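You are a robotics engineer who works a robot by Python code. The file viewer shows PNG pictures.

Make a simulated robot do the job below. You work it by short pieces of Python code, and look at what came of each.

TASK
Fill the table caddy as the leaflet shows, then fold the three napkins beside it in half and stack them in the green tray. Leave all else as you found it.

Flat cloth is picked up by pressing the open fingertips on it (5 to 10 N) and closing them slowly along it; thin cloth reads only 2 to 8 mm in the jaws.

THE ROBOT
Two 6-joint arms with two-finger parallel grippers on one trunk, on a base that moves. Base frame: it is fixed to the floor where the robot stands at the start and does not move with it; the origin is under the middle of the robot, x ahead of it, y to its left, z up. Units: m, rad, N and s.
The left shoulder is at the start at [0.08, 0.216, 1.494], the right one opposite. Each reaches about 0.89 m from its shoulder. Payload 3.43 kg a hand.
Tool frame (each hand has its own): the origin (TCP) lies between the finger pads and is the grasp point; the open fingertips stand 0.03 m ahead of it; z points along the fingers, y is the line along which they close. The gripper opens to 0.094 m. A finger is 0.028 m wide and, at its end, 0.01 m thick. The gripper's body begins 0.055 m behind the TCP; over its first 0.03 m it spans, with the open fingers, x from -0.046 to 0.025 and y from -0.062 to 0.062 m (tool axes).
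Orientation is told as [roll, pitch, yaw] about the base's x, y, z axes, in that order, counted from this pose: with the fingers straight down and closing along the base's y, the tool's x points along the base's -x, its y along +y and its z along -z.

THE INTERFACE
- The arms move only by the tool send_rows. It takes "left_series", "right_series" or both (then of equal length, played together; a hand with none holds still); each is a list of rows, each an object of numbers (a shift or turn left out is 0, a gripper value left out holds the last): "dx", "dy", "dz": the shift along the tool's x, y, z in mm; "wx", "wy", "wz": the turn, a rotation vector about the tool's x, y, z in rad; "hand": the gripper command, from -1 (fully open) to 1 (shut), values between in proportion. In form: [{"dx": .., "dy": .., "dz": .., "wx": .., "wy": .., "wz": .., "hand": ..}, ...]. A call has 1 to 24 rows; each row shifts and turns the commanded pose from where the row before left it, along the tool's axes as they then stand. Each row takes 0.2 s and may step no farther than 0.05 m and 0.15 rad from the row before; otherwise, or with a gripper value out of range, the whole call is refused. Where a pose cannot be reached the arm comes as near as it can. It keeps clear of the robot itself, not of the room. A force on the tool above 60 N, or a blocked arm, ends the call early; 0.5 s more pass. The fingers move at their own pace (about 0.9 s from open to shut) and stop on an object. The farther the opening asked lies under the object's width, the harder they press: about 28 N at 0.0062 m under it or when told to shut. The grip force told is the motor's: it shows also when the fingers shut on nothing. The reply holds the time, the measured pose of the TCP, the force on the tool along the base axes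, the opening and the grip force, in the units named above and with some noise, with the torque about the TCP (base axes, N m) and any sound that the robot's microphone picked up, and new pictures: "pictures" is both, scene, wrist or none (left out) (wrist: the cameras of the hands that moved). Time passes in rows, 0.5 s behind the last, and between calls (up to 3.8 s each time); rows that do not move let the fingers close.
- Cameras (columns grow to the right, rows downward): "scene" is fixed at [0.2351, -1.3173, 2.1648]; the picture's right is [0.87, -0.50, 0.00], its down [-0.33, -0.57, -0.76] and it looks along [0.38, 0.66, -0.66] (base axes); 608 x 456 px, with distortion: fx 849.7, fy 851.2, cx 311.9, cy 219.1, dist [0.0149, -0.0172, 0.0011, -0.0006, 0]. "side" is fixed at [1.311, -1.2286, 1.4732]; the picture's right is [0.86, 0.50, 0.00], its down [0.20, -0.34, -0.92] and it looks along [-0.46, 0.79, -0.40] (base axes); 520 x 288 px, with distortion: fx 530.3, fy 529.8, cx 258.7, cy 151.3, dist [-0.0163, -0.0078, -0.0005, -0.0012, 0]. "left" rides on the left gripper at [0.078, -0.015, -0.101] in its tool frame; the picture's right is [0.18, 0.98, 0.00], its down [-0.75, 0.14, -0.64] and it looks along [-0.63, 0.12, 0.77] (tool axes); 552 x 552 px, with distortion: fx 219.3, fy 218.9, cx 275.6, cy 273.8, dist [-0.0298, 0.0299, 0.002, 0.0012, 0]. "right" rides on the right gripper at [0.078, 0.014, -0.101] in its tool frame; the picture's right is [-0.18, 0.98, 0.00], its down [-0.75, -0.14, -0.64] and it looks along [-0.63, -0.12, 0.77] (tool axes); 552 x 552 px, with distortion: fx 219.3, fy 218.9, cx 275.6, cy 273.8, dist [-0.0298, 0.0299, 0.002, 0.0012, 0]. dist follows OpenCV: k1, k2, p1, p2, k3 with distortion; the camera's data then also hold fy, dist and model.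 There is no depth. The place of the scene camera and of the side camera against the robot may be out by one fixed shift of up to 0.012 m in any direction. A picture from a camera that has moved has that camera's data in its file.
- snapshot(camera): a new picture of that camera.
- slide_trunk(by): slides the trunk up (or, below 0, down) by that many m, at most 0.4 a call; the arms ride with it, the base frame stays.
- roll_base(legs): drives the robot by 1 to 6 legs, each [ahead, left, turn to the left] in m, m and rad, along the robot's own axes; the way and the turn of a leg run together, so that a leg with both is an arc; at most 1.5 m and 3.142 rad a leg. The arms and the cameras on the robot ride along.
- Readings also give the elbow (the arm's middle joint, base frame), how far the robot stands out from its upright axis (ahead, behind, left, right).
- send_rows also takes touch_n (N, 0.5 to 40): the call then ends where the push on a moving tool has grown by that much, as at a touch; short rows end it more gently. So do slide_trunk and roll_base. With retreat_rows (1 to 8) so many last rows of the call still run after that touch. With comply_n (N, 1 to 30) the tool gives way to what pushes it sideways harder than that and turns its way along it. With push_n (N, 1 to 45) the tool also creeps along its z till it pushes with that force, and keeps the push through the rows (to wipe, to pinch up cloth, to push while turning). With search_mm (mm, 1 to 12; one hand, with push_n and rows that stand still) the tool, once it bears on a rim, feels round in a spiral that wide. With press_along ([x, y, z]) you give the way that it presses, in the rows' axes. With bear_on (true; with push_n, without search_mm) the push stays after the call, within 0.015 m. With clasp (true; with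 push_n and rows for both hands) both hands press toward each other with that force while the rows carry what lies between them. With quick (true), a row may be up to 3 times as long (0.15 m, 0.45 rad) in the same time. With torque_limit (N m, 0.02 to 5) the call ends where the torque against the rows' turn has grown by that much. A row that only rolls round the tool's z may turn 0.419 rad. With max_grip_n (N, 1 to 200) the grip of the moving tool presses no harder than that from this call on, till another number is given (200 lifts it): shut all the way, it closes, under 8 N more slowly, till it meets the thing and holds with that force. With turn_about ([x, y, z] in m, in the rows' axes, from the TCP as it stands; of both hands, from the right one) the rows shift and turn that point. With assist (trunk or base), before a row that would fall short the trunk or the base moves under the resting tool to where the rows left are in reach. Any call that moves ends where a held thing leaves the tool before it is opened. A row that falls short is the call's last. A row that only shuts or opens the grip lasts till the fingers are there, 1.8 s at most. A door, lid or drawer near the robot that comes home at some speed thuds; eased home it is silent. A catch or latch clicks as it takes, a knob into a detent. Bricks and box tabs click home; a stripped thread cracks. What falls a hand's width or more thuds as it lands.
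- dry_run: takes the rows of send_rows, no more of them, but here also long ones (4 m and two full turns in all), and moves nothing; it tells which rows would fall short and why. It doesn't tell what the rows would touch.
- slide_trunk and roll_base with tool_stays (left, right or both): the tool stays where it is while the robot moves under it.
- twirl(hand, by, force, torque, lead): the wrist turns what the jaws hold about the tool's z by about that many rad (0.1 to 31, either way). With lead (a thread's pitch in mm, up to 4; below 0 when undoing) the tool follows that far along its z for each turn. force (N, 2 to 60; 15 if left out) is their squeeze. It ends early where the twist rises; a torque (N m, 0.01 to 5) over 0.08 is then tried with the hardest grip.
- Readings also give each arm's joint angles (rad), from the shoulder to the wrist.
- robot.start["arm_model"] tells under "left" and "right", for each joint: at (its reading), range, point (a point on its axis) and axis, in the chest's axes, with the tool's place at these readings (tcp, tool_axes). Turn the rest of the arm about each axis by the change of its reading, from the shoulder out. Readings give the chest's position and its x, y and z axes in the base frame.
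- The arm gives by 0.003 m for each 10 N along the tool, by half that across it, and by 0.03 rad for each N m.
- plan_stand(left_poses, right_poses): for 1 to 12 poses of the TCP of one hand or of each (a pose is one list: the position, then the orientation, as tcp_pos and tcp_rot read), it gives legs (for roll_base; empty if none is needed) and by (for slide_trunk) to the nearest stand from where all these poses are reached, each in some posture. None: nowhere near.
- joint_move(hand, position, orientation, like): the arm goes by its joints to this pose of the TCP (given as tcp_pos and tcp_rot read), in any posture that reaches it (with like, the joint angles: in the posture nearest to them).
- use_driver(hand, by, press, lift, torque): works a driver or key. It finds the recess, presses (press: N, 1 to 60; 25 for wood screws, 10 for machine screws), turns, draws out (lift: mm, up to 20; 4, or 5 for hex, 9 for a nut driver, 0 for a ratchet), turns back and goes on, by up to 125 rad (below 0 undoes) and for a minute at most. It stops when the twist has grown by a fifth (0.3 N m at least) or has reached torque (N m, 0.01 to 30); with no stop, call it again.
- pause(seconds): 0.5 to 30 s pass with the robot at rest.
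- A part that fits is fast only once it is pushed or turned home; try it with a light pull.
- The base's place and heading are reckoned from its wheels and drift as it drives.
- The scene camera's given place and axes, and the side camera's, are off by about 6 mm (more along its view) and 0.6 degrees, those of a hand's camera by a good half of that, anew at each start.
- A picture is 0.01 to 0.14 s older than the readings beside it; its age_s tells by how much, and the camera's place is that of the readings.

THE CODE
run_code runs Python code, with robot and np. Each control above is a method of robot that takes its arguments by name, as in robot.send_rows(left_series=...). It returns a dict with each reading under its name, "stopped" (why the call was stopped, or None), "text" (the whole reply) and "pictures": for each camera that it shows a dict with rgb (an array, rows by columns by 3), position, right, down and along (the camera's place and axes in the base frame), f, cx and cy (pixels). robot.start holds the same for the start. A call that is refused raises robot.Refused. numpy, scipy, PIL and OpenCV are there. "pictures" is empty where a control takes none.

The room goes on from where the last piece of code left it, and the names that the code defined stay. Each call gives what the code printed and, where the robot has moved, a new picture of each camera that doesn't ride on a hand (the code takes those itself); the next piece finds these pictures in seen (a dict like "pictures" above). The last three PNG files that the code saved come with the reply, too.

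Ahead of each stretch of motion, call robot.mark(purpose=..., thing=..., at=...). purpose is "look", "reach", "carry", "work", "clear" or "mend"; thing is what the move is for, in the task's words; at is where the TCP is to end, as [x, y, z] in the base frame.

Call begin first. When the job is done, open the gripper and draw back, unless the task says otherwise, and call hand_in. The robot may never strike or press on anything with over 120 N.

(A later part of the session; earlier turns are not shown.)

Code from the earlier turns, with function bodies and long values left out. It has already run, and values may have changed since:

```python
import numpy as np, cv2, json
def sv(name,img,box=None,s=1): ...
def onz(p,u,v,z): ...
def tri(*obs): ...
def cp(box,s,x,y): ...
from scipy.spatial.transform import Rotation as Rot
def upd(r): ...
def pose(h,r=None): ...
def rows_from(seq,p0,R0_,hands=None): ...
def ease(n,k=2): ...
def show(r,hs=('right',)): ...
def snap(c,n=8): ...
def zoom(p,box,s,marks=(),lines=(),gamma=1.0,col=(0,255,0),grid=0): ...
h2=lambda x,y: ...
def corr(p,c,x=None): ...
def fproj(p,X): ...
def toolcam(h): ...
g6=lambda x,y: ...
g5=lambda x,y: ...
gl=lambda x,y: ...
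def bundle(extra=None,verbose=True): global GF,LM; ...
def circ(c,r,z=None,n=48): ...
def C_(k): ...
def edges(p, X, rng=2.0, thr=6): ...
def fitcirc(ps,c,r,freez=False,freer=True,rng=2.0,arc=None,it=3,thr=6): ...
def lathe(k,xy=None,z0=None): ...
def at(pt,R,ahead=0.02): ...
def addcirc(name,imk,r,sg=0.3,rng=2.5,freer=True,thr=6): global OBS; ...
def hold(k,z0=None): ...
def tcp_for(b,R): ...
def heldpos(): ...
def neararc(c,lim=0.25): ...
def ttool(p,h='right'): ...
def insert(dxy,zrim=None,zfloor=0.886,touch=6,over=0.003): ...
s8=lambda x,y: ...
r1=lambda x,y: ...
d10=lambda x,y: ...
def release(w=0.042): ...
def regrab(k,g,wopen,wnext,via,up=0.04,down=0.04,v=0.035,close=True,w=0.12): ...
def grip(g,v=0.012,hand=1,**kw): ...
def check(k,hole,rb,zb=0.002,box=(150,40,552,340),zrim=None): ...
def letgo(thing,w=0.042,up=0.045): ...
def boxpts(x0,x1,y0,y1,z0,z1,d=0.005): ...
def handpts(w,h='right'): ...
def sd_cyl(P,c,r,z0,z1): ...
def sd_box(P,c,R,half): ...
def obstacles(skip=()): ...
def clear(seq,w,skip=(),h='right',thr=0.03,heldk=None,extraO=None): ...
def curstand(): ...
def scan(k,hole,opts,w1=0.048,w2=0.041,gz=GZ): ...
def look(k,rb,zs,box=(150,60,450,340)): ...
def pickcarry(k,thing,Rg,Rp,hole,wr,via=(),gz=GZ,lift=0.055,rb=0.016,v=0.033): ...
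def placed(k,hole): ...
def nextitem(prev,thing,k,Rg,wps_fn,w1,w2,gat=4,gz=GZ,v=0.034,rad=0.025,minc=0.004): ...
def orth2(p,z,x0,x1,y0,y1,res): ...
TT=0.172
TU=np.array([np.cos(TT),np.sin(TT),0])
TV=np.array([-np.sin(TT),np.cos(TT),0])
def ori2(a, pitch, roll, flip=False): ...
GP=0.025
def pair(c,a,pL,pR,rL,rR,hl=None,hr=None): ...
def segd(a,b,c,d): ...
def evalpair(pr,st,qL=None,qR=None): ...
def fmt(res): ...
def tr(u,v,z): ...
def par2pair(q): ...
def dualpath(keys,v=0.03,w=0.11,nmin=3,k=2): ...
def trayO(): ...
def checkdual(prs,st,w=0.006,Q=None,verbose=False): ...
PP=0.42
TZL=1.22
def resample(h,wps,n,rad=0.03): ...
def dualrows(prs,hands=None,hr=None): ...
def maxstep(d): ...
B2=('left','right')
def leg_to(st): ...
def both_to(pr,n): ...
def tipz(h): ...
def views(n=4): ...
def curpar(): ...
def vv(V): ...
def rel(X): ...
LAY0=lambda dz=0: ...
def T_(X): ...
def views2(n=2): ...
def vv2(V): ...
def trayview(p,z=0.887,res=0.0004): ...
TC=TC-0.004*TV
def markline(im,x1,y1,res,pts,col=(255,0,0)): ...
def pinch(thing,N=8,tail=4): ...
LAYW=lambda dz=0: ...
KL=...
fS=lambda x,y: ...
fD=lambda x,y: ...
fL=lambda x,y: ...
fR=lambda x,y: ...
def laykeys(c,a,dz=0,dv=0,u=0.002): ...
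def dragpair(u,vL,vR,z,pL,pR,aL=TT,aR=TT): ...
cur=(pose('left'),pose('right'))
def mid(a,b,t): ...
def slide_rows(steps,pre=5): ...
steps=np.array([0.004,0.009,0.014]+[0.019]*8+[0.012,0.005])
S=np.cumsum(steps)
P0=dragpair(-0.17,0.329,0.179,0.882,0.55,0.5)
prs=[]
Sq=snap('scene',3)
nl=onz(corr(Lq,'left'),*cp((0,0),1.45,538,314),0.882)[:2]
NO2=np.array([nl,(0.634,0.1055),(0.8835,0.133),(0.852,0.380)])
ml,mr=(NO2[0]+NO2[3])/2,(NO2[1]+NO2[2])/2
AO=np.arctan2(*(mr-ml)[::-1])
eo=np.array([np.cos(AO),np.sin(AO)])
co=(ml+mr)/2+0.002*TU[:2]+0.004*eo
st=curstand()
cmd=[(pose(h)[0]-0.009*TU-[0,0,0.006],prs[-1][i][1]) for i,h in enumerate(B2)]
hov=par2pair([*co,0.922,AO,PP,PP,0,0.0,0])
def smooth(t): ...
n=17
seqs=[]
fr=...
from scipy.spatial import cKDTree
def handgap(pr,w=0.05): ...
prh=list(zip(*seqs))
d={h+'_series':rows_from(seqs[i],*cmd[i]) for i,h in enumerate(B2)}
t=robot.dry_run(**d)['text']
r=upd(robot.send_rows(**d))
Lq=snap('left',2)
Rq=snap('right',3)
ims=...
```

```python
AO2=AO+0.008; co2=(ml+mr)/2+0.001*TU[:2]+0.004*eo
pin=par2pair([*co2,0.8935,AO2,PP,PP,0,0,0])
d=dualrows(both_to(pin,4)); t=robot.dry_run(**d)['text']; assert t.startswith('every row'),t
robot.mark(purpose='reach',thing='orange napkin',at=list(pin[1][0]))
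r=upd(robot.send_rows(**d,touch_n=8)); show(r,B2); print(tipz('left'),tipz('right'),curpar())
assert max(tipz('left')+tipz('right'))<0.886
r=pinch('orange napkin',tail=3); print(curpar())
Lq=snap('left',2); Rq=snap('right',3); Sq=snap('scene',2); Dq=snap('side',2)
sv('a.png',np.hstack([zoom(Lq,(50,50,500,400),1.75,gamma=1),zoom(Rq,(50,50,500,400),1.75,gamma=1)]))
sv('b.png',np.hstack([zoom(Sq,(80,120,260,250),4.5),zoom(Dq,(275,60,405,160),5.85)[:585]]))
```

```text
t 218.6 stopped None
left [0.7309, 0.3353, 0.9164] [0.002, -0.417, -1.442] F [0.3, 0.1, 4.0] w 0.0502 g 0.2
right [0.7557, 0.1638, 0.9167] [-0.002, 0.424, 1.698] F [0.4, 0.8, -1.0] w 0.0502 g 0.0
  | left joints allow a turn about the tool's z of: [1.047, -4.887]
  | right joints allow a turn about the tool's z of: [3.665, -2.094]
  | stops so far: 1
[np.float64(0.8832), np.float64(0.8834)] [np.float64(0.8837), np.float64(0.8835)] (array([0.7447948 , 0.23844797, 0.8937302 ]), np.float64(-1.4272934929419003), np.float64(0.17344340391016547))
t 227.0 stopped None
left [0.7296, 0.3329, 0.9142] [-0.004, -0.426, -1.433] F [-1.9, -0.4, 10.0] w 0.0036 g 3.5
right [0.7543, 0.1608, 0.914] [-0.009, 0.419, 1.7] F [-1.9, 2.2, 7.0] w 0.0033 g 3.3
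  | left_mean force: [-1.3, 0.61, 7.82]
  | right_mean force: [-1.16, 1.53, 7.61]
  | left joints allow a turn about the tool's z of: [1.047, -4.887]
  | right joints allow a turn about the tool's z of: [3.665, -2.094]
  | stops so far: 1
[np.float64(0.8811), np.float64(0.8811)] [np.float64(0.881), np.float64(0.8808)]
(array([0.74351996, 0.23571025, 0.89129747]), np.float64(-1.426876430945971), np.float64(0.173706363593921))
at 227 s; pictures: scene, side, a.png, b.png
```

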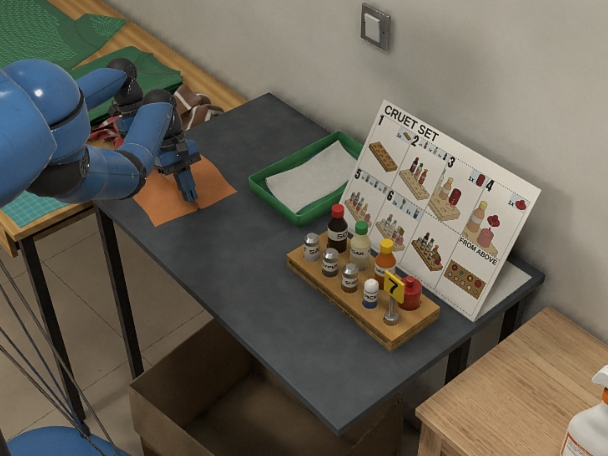

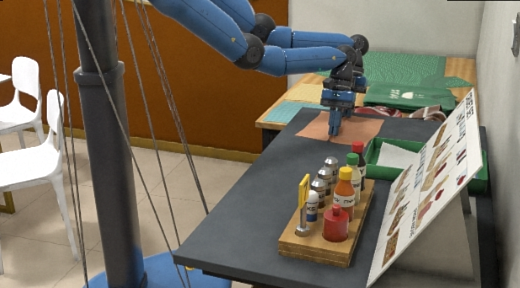

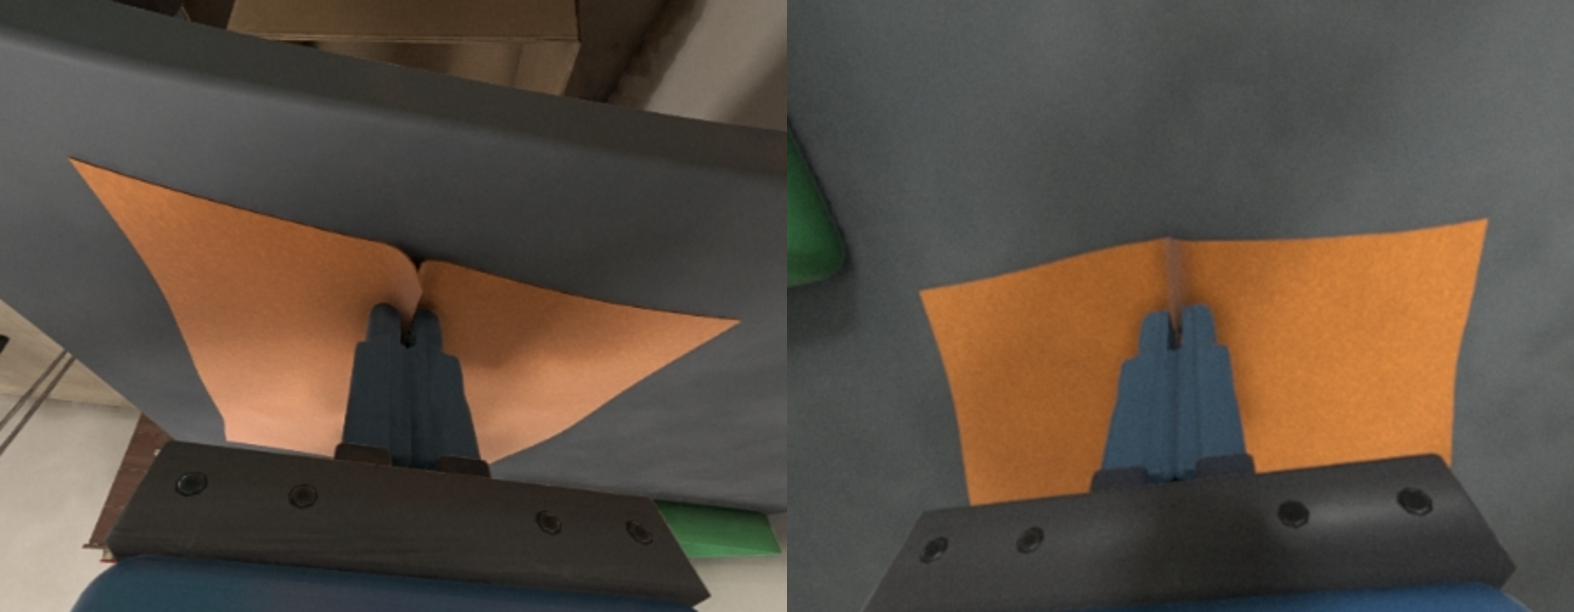

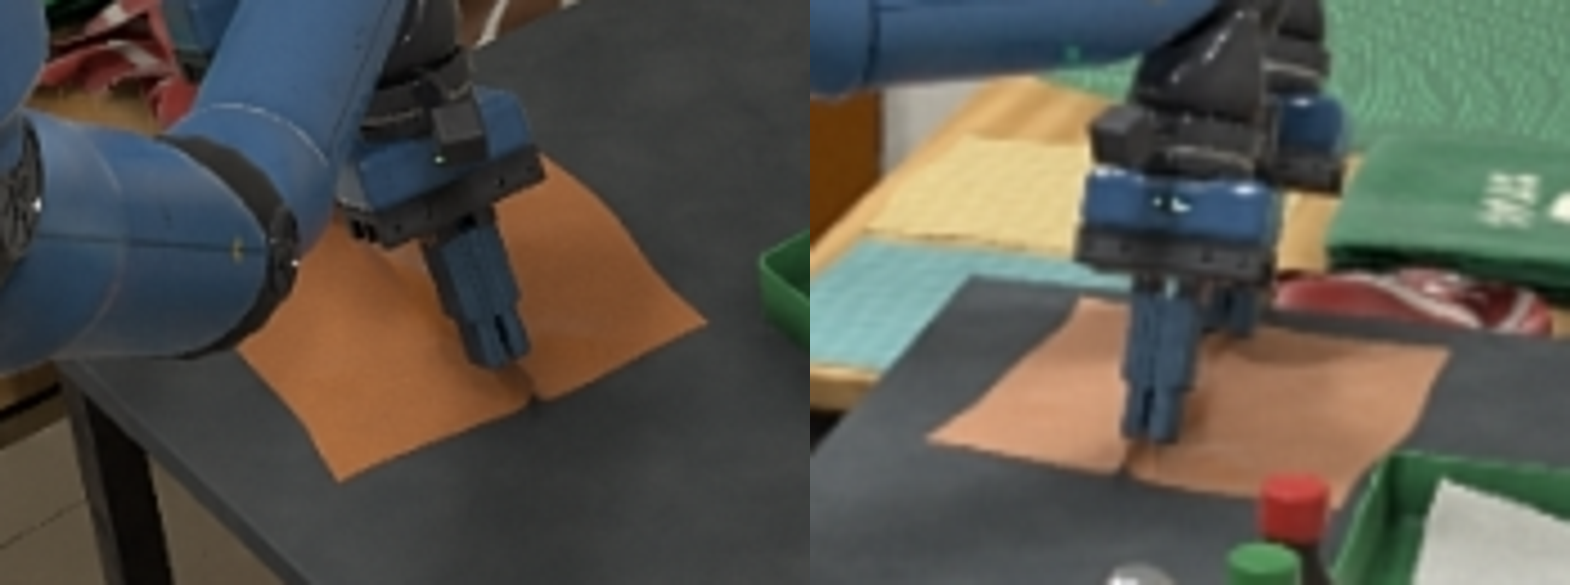

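```python
Lc,Rc_=corr(Lq,'left'),corr(Rq,'right')
cL=[onz(Lc,*cp((50,50),1.75,x,y),0.882) for x,y in((68,156),(741,321))]
cR=[onz(Rc_,*cp((50,50),1.75,x-787,y),0.882) for x,y in((1488,219),(919,291))]
c,a,L=curpar(); HL=0.088; HRt=L-HL; c,a,L=curpar(); n_=np.array([-np.sin(a),np.cos(a),0]); e_=np.array([np.cos(a),np.sin(a),0])
print('left near/far',[np.round([(p-c)@e_,(p-c)@n_],4) for p in cL]); print('right near/far',[np.round([(p-c)@e_,(p-c)@n_],4) for p in cR])
assert abs((cL[0]+cL[1]-2*c)@n_)<0.014 and abs((cR[0]+cR[1]-2*c)@n_)<0.014
st=curstand()
KL=[[*c,a,PP,PP,0,0,0],[*(c*[1,1,0]+[0.001,0,0.955]),a,PP,PP,0.02,0.17,0],[*(c*[1,1,0]+[0.012,-0.005,1.028]),a+0.06,PP,PP,0.11,0.46,0]]
prs,Q=dualpath(KL,v=0.022,w=0.09); print(len(prs)); checkdual(prs,st,0.004)
cur=(pose('left'),pose('right')); prs=[cur]+prs
d=dualrows(prs,[1]*len(prs)); t=robot.dry_run(**d)['text']; print(maxstep(d),t[:300]); assert t.startswith('every row')
robot.mark(purpose='work',thing='orange napkin',at=list(prs[-1][1][0]))
r=upd(robot.send_rows(**d)); show(r,B2); print(curpar())
Lq=snap('left',2); Rq=snap('right',3); Sq=snap('scene',2); Dq=snap('side',2)
sv('a.png',np.hstack([zoom(Lq,(50,50,500,400),1.75,gamma=1),zoom(Rq,(50,50,500,400),1.75,gamma=1)]))
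sv('b.png',np.hstack([zoom(Sq,(90,80,270,240),4.5),zoom(Dq,(275,35,405,155),6)]))
```

```text
left near/far [array([-0.1371, -0.0986]), array([-0.1225,  0.1168])]
right near/far [array([ 0.1108, -0.113 ]), array([0.1246, 0.1051])]
Traceback (most recent call last):
  File "code104", line 7, in <module>
    assert abs((cL[0]+cL[1]-2*c)@n_)<0.014 and abs((cR[0]+cR[1]-2*c)@n_)<0.014
           ^^^^^^^^^^^^^^^^^^^^^^^^^^^^^^^^^^^^^^^^^^^^^^^^^^^^^^^^^^^^^^^^^^^
AssertionError
at 227 s; pictures: none, as the robot has not moved
```

```python
st=curstand()
KL=[[*c,a,PP,PP,0,0,0],[*(c*[1,1,0]+[0.001,0,0.955]),a,PP,PP,0.02,0.17,0],[*(c*[1,1,0]+[0.012,-0.005,1.028]),a+0.06,PP,PP,0.11,0.46,0]]
prs,Q=dualpath(KL,v=0.022,w=0.09); print(len(prs)); checkdual(prs,st,0.004)
cur=(pose('left'),pose('right')); prs=[cur]+prs
d=dualrows(prs,[1]*len(prs)); t=robot.dry_run(**d)['text']; print(maxstep(d),t[:300]); assert t.startswith('every row')
robot.mark(purpose='work',thing='orange napkin',at=list(prs[-1][1][0]))
r=upd(robot.send_rows(**d)); show(r,B2); print(curpar())
Lq=snap('left',2); Rq=snap('right',3); Sq=snap('scene',2); Dq=snap('side',2)
sv('a.png',np.hstack([zoom(Lq,(50,50,500,400),1.75,gamma=1),zoom(Rq,(50,50,500,400),1.75,gamma=1)]))
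sv('b.png',np.hstack([zoom(Sq,(90,80,270,240),4.5),zoom(Dq,(275,35,405,155),6)]))
```

```text
9
    5 L 0.000 q4 1.15 q6 -1.92 q7 -1.76 | R 0.001 q4 1.32 q6 -2.01 q7 -0.86 | gap 0.150
  errL,errR,gap,q4L,q4R,q6,q7R [0.000e+00 1.000e-03 1.500e-01 7.970e-01 8.300e-01 2.007e+00 9.220e-01]
  L {('finger', 'table'): (0.0076, 0)} R {('finger', 'table'): (0.0074, 0)}
[np.float64(20.05), np.float64(0.082)] every row is in reach
t 229.4 stopped None
left [0.7351, 0.3256, 1.0468] [0.122, -0.414, -1.422] F [-0.1, -0.3, 1.7] w 0.002 g 27.9
right [0.7622, 0.1541, 1.0443] [-0.49, 0.379, 1.583] F [-0.3, 2.4, -2.9] w 0.002 g 27.7
  | left joints allow a turn about the tool's z of: [1.222, -4.538]
  | right joints allow a turn about the tool's z of: [3.84, -2.094]
  | stops so far: 1
(array([0.75705412, 0.23000802, 1.02394278]), np.float64(-1.3708219279020721), np.float64(0.1735550902973601))
at 231 s; pictures: scene, side, a.png, b.png
```

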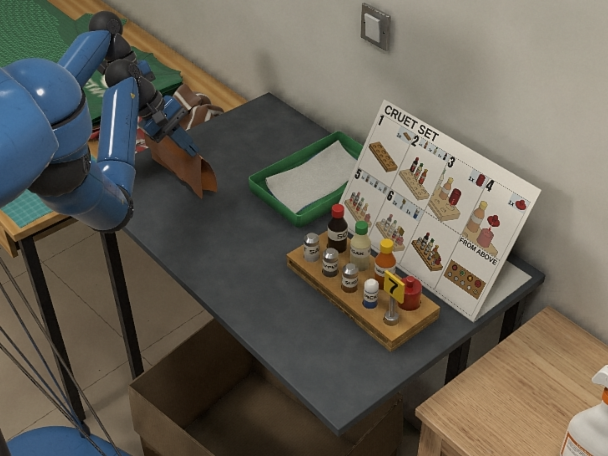

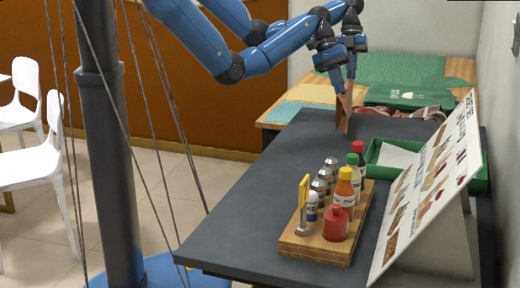

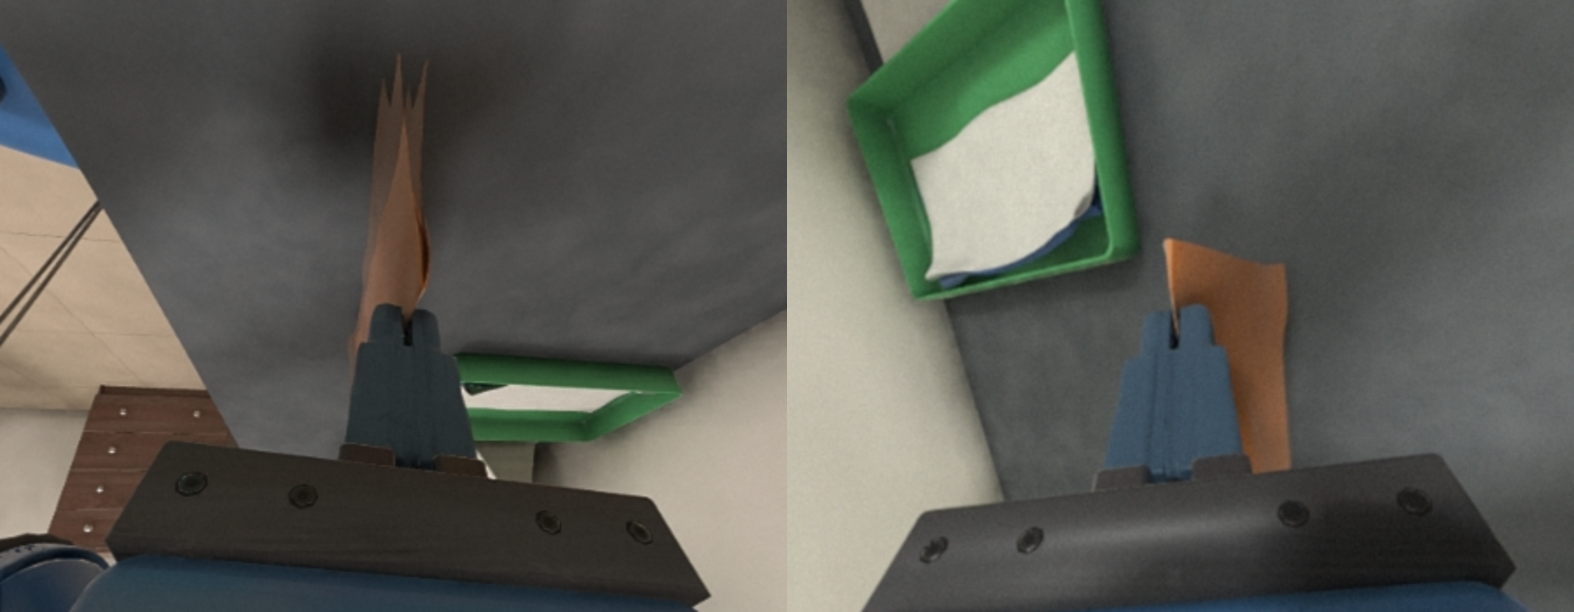

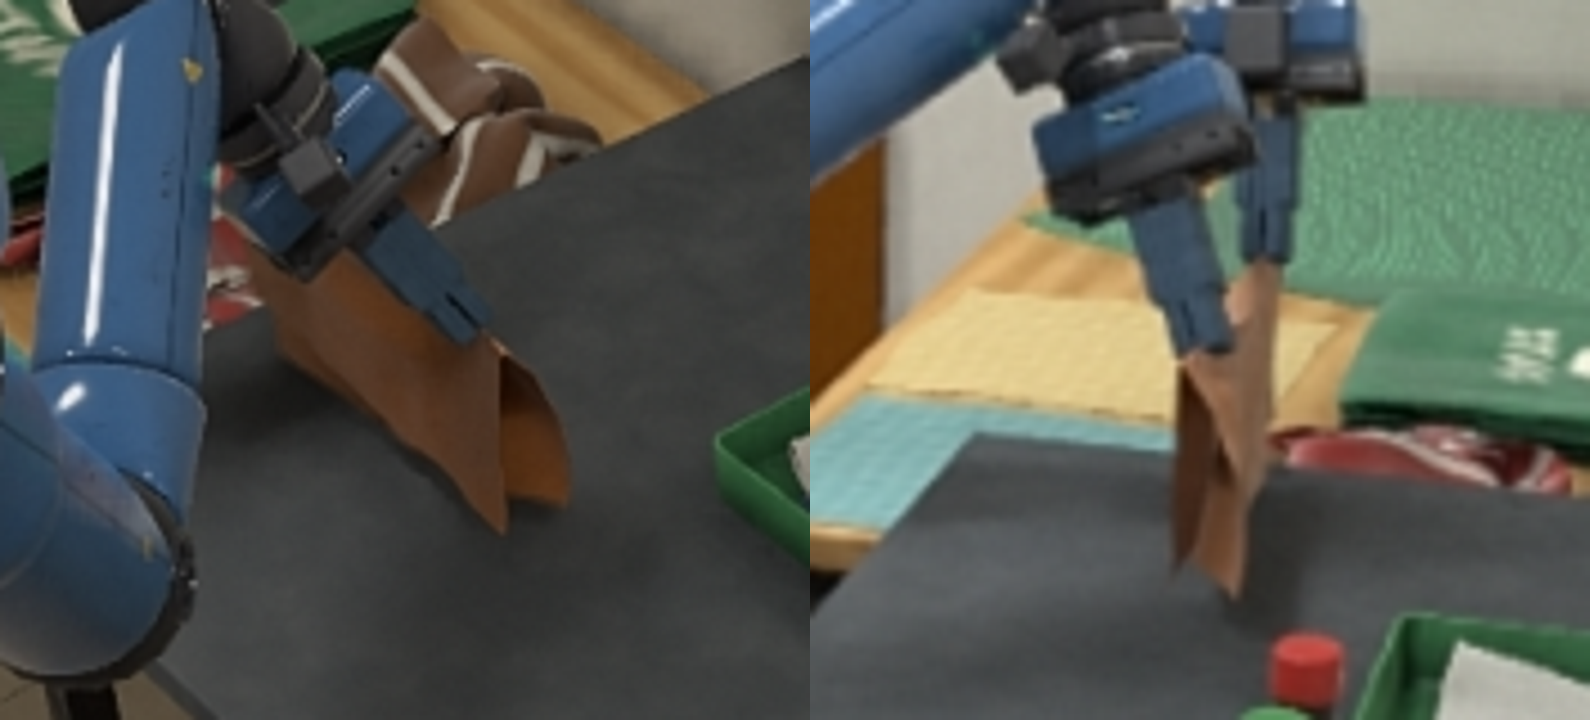

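```python
c,a,L=curpar(); st=curstand(); dzT=st[3]-TZL
LAYO=lambda dz=0:[*tr(0.001,-0.051,1.022+dz),TT,PP,0.58,-0.70,-0.03,0.04]
KC=[[*c,a,PP,PP,0.11,0.46,0],[0.83,0.165,1.085,-0.92,PP,.47,0.02,.47,0],[0.94,0.075,1.15,-0.38,PP,.53,-.32,.26,.03],LAYO(dzT)]
prs2,Q2=dualpath(KC,v=0.034,w=0.115); print(len(prs2)); checkdual(prs2,st,0.004,Q2)
H=np.vstack(list(handpts(0.004,'right').values())); print('max u',max(((H@p[1][1].T+p[1][0]-TC)@TU).max() for p in prs2))
d=dualrows(prs2); t=robot.dry_run(**d)['text']; print(maxstep(d),t[:300]); assert t.startswith('every row')
robot.mark(purpose='carry',thing='orange napkin',at=list(prs2[-1][1][0]))
r=upd(robot.send_rows(**d)); show(r,B2); c,a,L=curpar(); print(T_(c),a,L)
Lq=snap('left',1); Rq=snap('right',2); Sq=snap('scene',1); Dq=snap('side',1)
sv('a.png',np.hstack([zoom(Lq,(50,0,500,400),1.75,gamma=1),zoom(Rq,(50,0,500,400),1.75,gamma=1)]))
sv('b.png',np.hstack([zoom(Sq,(230,0,430,230),3.5),zoom(Dq,(340,0,520,201),4.006)[:805]]))
```

```text
18
  errL,errR,gap,q4L,q4R,q6,q7R [0.    0.    0.108 0.706 0.746 1.981 2.931]
  L {} R {}
  cloth {'wall': 0.029}
max u 0.1169510984189837
[np.float64(32.014), np.float64(0.111)] every row is in reach
t 235.3 stopped None
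left [0.9627, 0.0015, 1.2123] [-0.742, -0.316, 0.456] F [-0.9, 1.5, 1.6] w 0.002 g 27.6
right [1.1314, 0.0148, 1.2161] [0.007, 0.588, -3.002] F [-1.6, 1.4, -2.7] w 0.0017 g 28.6
  | left joints allow a turn about the tool's z of: [3.316, -0.349]
  | right joints allow a turn about the tool's z of: [5.934, 0.0]
  | stops so far: 1
[ 0.0018 -0.0517  1.195 ] 0.16165058941733057 0.1721193642547515
at 235 s; pictures: scene, side, a.png, b.png
```

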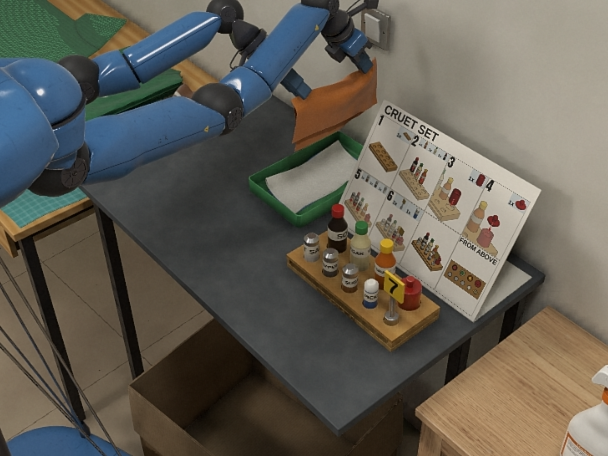

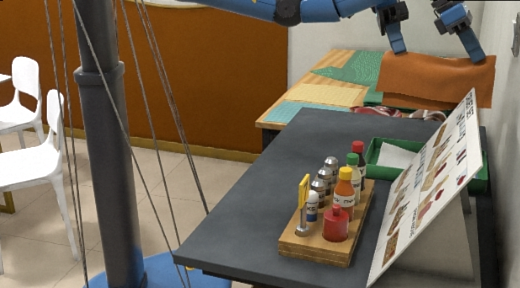

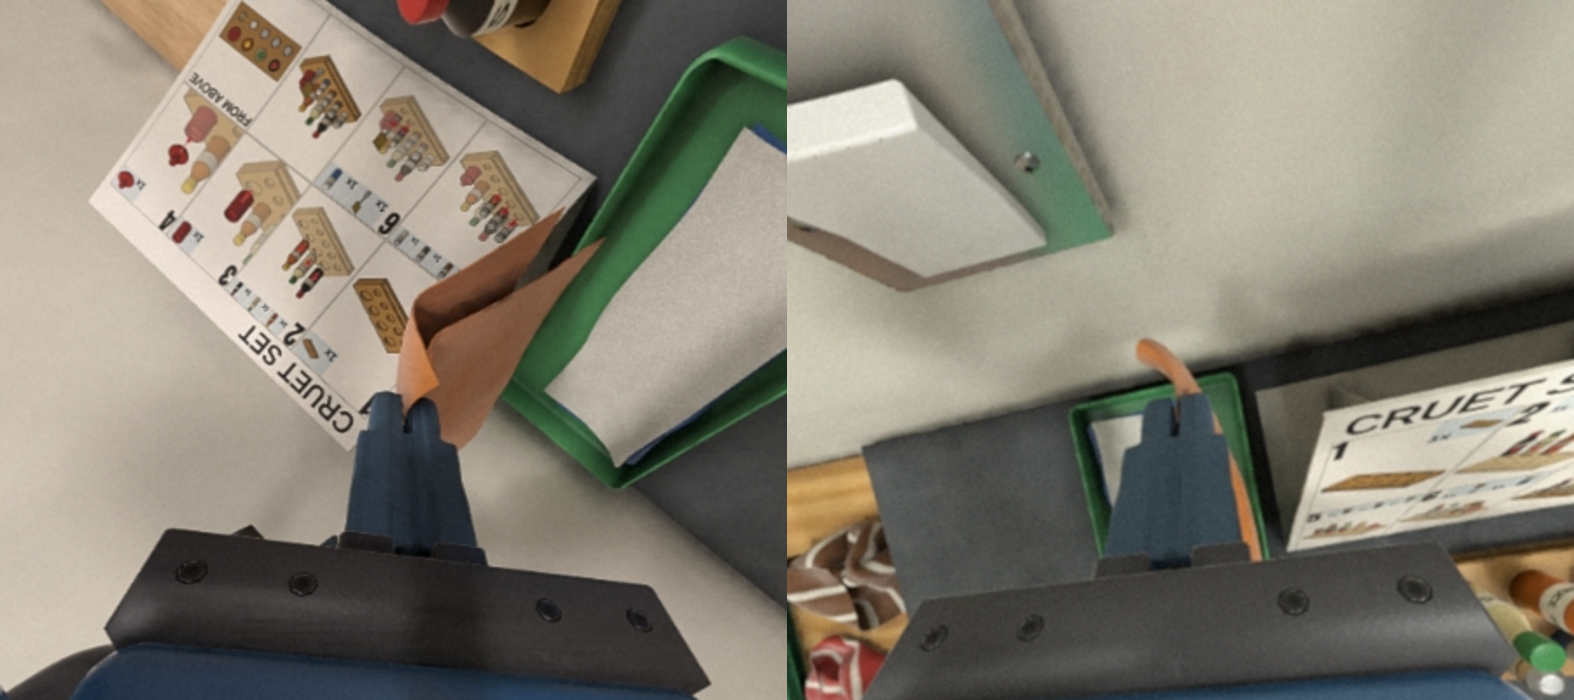

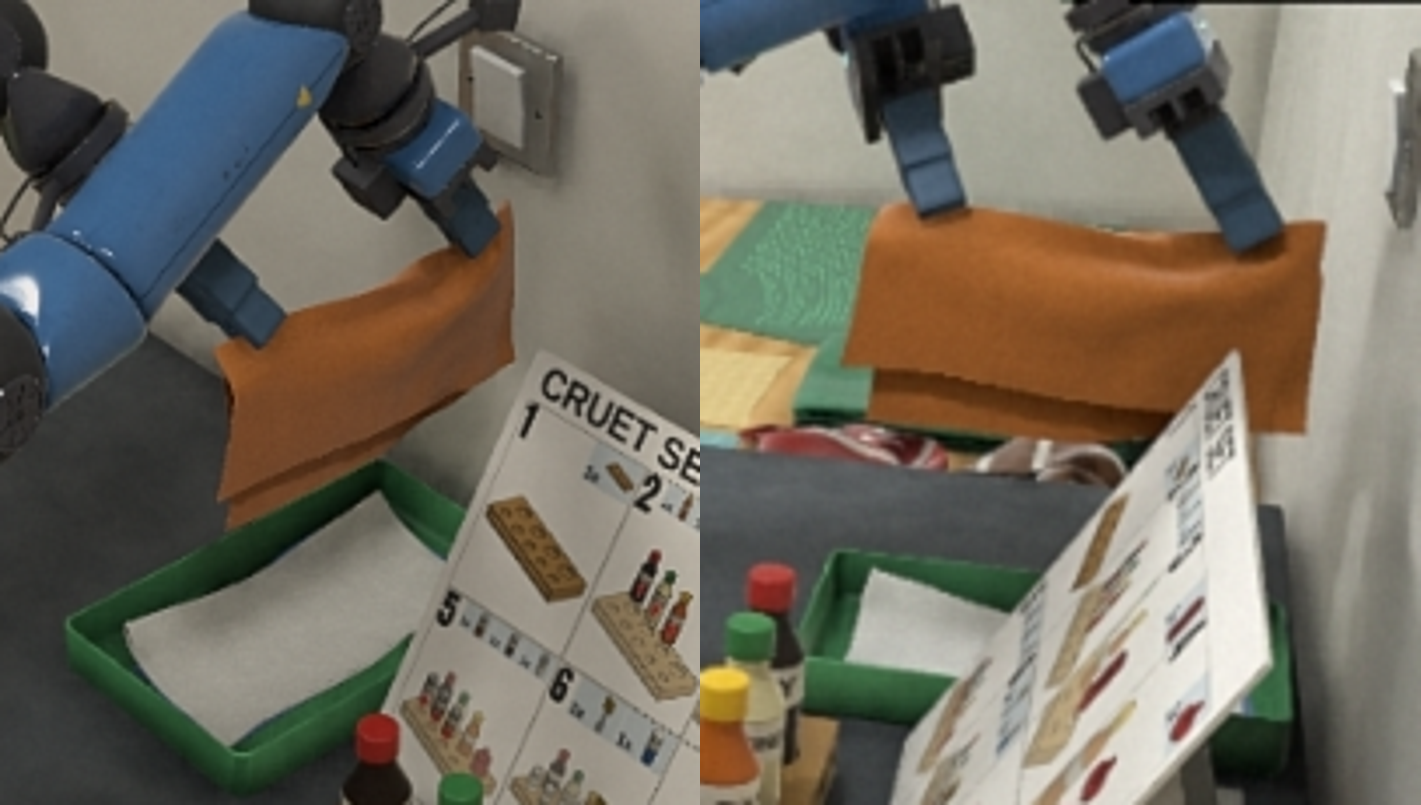

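```python
Lq=snap('left',4); Rq=snap('right',2); Sq=snap('scene',4); Dq=snap('side',4)
sv('a.png',zoom(Lq,(250,90,420,280),6,gamma=0.8))
sv('b.png',np.hstack([zoom(Sq,(280,50,390,160),7),zoom(Dq,(365,40,505,117),10)]))
```

```text
at 235 s; pictures: a.png
```

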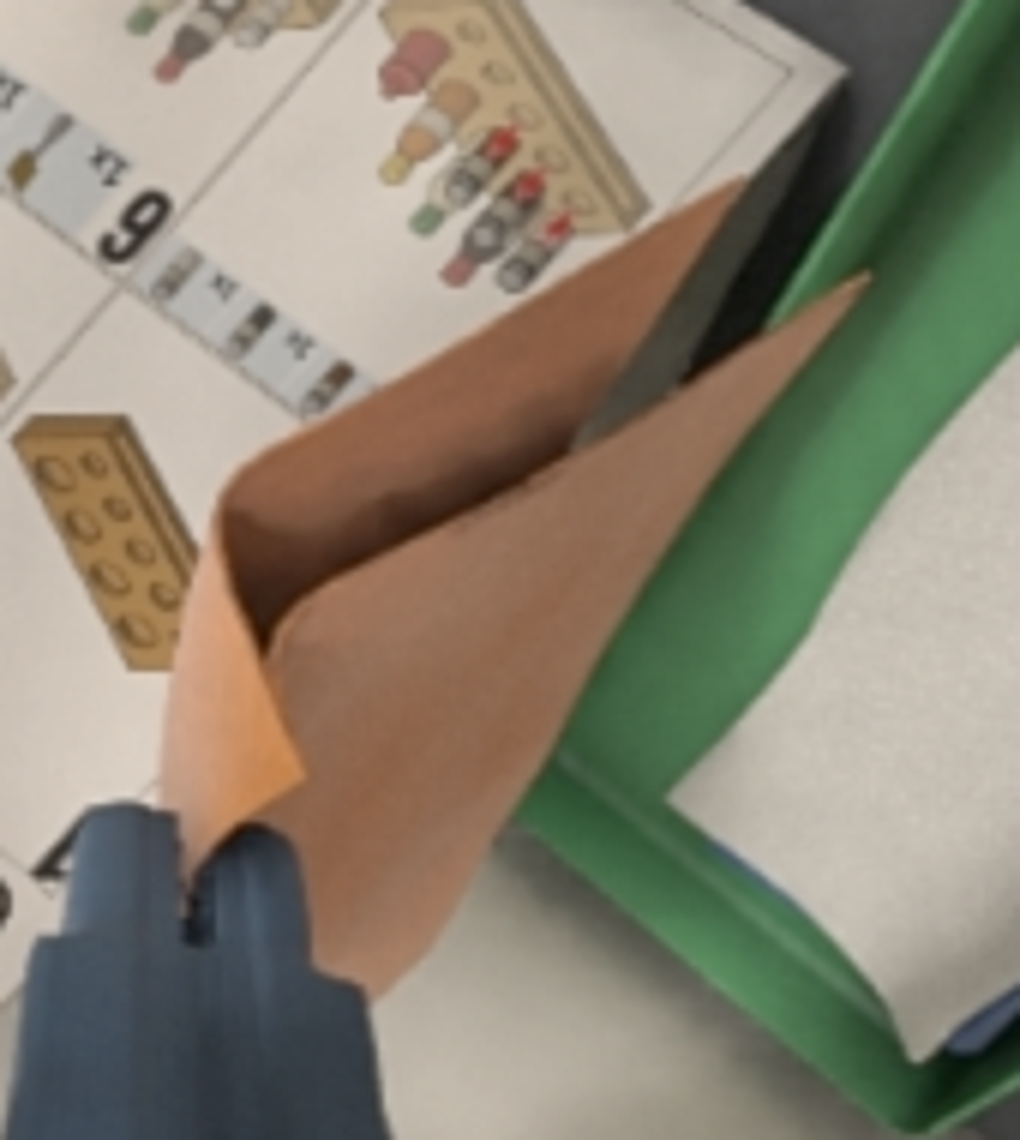

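```python
sv('b.png',zoom(Sq,(280,50,390,160),8)); sv('c.png',zoom(Dq,(365,40,505,117),10))
```

```text
at 235 s; pictures: b.png, c.png
```

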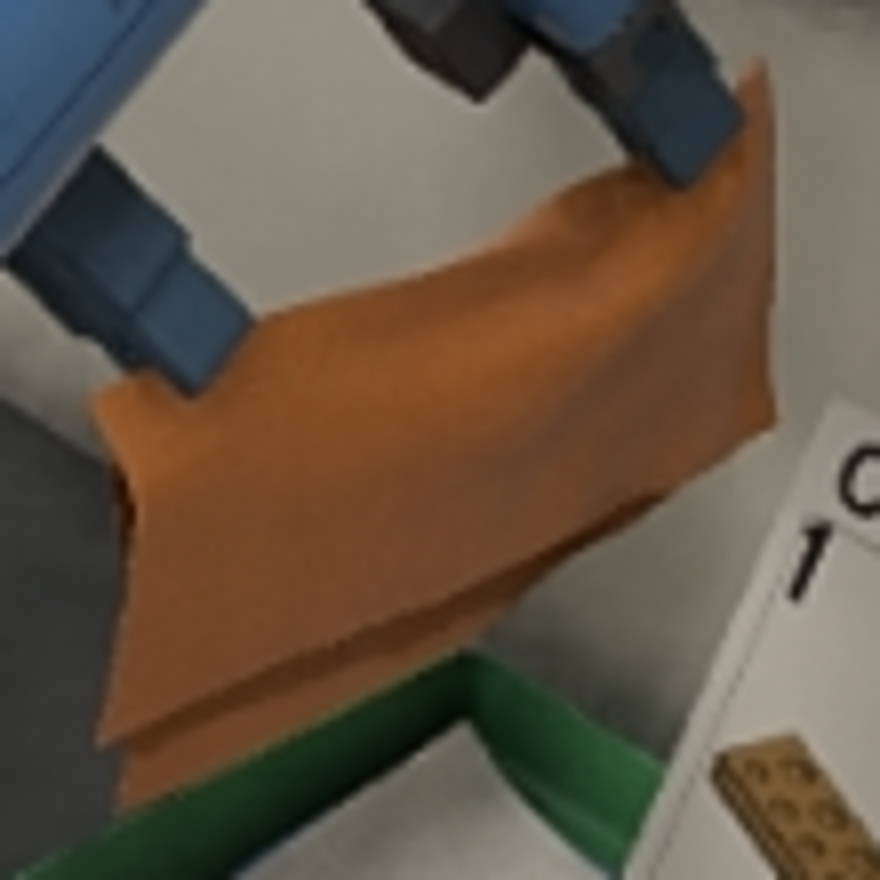

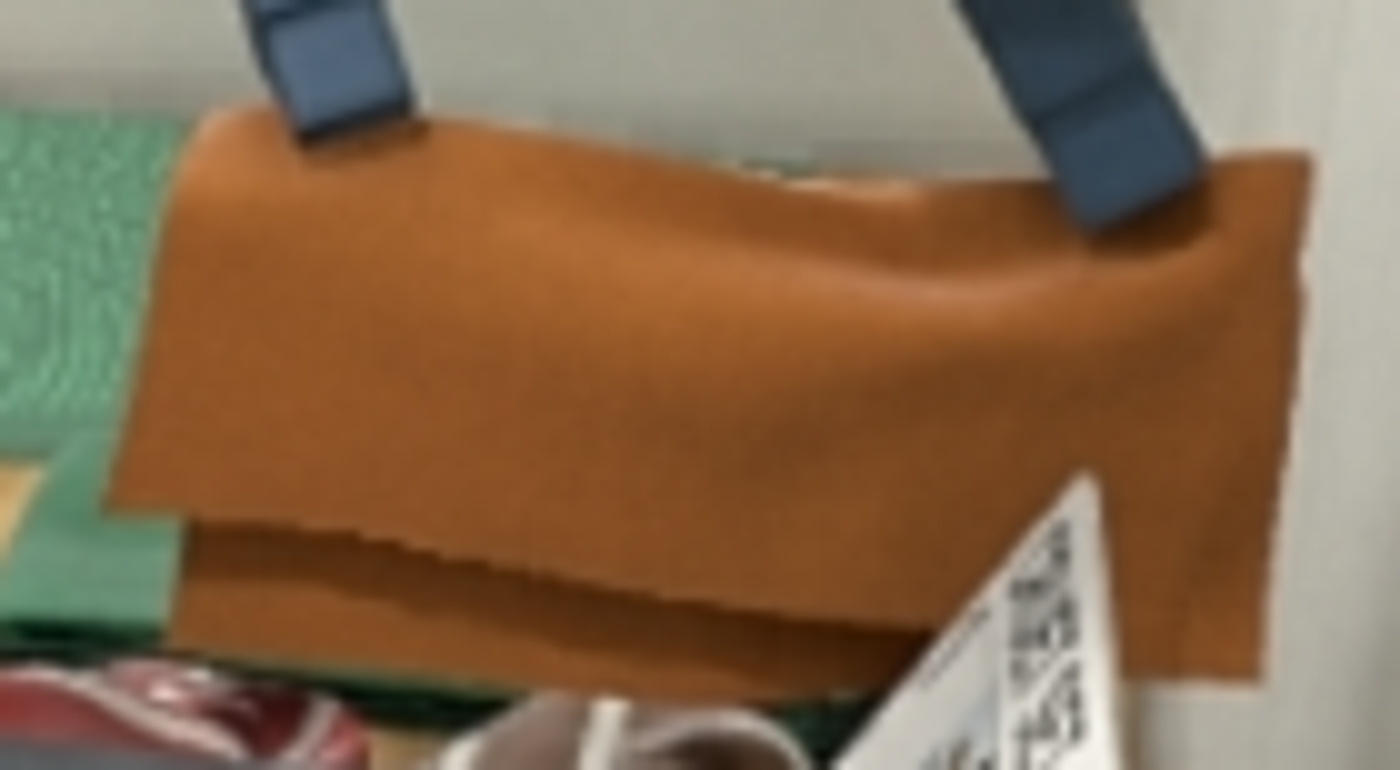

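```python
Lc,Sc,Dc=corr(Lq,'left'),corr(Sq,'scene'),corr(Dq,'side')
fS=lambda x,y:(Sc,*cp((280,50),8,x,y)); fD=lambda x,y:(Dc,*cp((365,40),10,x,y)); fL=lambda x,y:(Lc,*cp((250,90),6,x,y))
PT={}
for n,o in dict(near_top=[fS(97,748),fD(103,508),fL(748,175)],near_bot=[fS(114,815),fD(162,648),fL(872,270)],near_crease=[fS(88,398),fL(306,775)],near_arch=[fS(135,490),fL(220,500)],far_a=[fS(777,427),fD(1265,683)],far_crease=[fS(762,58),fD(1313,153)]).items():
    X,e=tri(*o); PT[n]=X; print(n,T_(X),e)
for h in B2: print(h,'G',T_(pose(h)[0]+GP*pose(h)[1][:,2]))
```

```text
near_top [-0.135  -0.0631  1.1007] [0.0003, 0.0014, 0.0012]
near_bot [-0.1192 -0.0521  1.0642] [0.0015, 0.0012, 0.0011]
near_crease [-0.1207 -0.0438  1.1949] [0.0005, 0.0005]
near_arch [-0.1261 -0.069   1.1814] [0.0007, 0.0007]
far_a [ 0.1311 -0.0479  1.0809] [0.0007, 0.0007]
far_crease [ 0.1228 -0.042   1.2025] [0.0004, 0.0004]
left G [-0.0854 -0.0508  1.1948]
right G [ 0.0867 -0.0526  1.1953]
at 235 s; pictures: none, as the robot has not moved
```

```python
def kk(vL,vR,z,pR,rL,rR=0,yo=0,u=0.002):
    Lh_=HL+HRt; return [*tr(u,(vL*HRt+vR*HL)/Lh_,z),TT+np.arcsin((vR-vL)/Lh_),PP,pR,rL,rR,yo]
TZ3=1.227; st=(*curstand()[:3],TZ3); c,a,L=curpar(); dz=TZ3-curstand()[3]
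k0=[*(c+[0,0,dz]),a,PP,0.58,-0.70,-0.03,0.04]; print(T_(np.array(k0[:3])))
KY=[k0,kk(-0.059,-0.055,1.018,0.58,-0.74,-0.03,0.03),kk(-0.043,-0.050,1.006,0.585,-0.72,-0.01,0.04),kk(-0.039,-0.033,0.993,0.595,-0.71,0,0),kk(-0.037,-0.023,0.984,0.60,-0.70,0,0)]
prs,Q=dualpath(KY,v=0.009,w=0.05); print(len(prs)); checkdual(prs,st,0.004,verbose=True)
seq={h:[(pose(h)[0]-[0,0,z],pose(h)[1]) for z in np.linspace(0,-dz,12)] for h in B2}
for h in B2: print(h,clear(seq[h],0.004,h=h,extraO=trayO()))
```

```text
[ 0.0018 -0.0517  1.0288]
10
    0 L 0.000 q4 0.69 q6 -1.27 q7 0.39 | R 0.000 q4 0.74 q6 -1.39 q7 -2.93 | gap 0.109
    1 L 0.000 q4 0.71 q6 -1.25 q7 0.41 | R 0.000 q4 0.75 q6 -1.38 q7 -2.96 | gap 0.109
    2 L 0.000 q4 0.70 q6 -1.23 q7 0.40 | R 0.000 q4 0.75 q6 -1.37 q7 -2.96 | gap 0.112
    3 L 0.000 q4 0.66 q6 -1.24 q7 0.34 | R 0.000 q4 0.74 q6 -1.36 q7 -2.91 | gap 0.116
    4 L 0.000 q4 0.64 q6 -1.25 q7 0.30 | R 0.000 q4 0.73 q6 -1.35 q7 -2.88 | gap 0.119
    5 L 0.000 q4 0.68 q6 -1.24 q7 0.33 | R 0.000 q4 0.73 q6 -1.33 q7 -2.91 | gap 0.118
    6 L 0.000 q4 0.72 q6 -1.24 q7 0.37 | R 0.000 q4 0.74 q6 -1.32 q7 -2.95 | gap 0.116
    7 L 0.000 q4 0.75 q6 -1.23 q7 0.41 | R 0.000 q4 0.73 q6 -1.30 q7 -2.98 | gap 0.114
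    8 L 0.000 q4 0.77 q6 -1.22 q7 0.43 | R 0.000 q4 0.73 q6 -1.29 q7 -3.00 | gap 0.113
    9 L 0.000 q4 0.78 q6 -1.22 q7 0.44 | R 0.001 q4 0.72 q6 -1.28 q7 -3.00 | gap 0.111
  errL,errR,gap,q4L,q4R,q6,q7R [0.000e+00 1.000e-03 1.090e-01 6.390e-01 7.240e-01 1.389e+00 3.002e+00]
  L {} R {('body', 'leaflet'): (0.0098, 2), ('cam', 'leaflet'): (0.0246, 3)}
left {}
right {('body', 'leaflet'): (0.0121, 11), ('cam', 'leaflet'): (0.0293, 11)}
at 235 s; pictures: none, as the robot has not moved
```

```python
robot.mark(purpose='carry',thing='orange napkin',at=list(pose('right')[0]+[0,0,dz]))
r=upd(robot.slide_trunk(by=float(dz))); show(r,B2); c,a,L=curpar(); print(T_(c),a,L,curstand())
KY=[[*c,a,PP,0.58,-0.70,-0.03,0.04],kk(-0.059,-0.055,1.018,0.58,-0.74,-0.03,0.04),kk(-0.043,-0.050,1.006,0.585,-0.72,-0.01,0.02),kk(-0.039,-0.033,0.993,0.595,-0.71,0,0.05),kk(-0.037,-0.023,0.984,0.60,-0.70,0,0.08)]
prs,Q=dualpath(KY,v=0.009,w=0.05); print(len(prs)); checkdual(prs,curstand(),0.004)
d=dualrows(prs); t=robot.dry_run(**d)['text']; print(maxstep(d),t[:300])
V=views2(2)
```

```text
t 238.0 stopped None
left [0.9621, 0.0011, 1.0466] [-0.742, -0.318, 0.456] F [0.3, 1.5, 1.9] w 0.002 g 27.9
right [1.1311, 0.0148, 1.0511] [0.007, 0.586, -3.004] F [-0.2, 1.7, -2.9] w 0.0017 g 27.6
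  | stops so far: 1
[ 0.0013 -0.0519  1.0297] 0.16344651052756545 0.17240399019131605 (0.2296, -0.0839, np.float64(0.4997457671421533), 1.2273)
10
  errL,errR,gap,q4L,q4R,q6,q7R [0.    0.    0.109 0.632 0.719 1.388 2.955]
  L {} R {('body', 'leaflet'): (0.0095, 2), ('cam', 'leaflet'): (0.0243, 2)}
[np.float64(8.623), np.float64(0.038)] every row is in reach
at 238 s; pictures: scene, side, a.png, b.png, c.png
```

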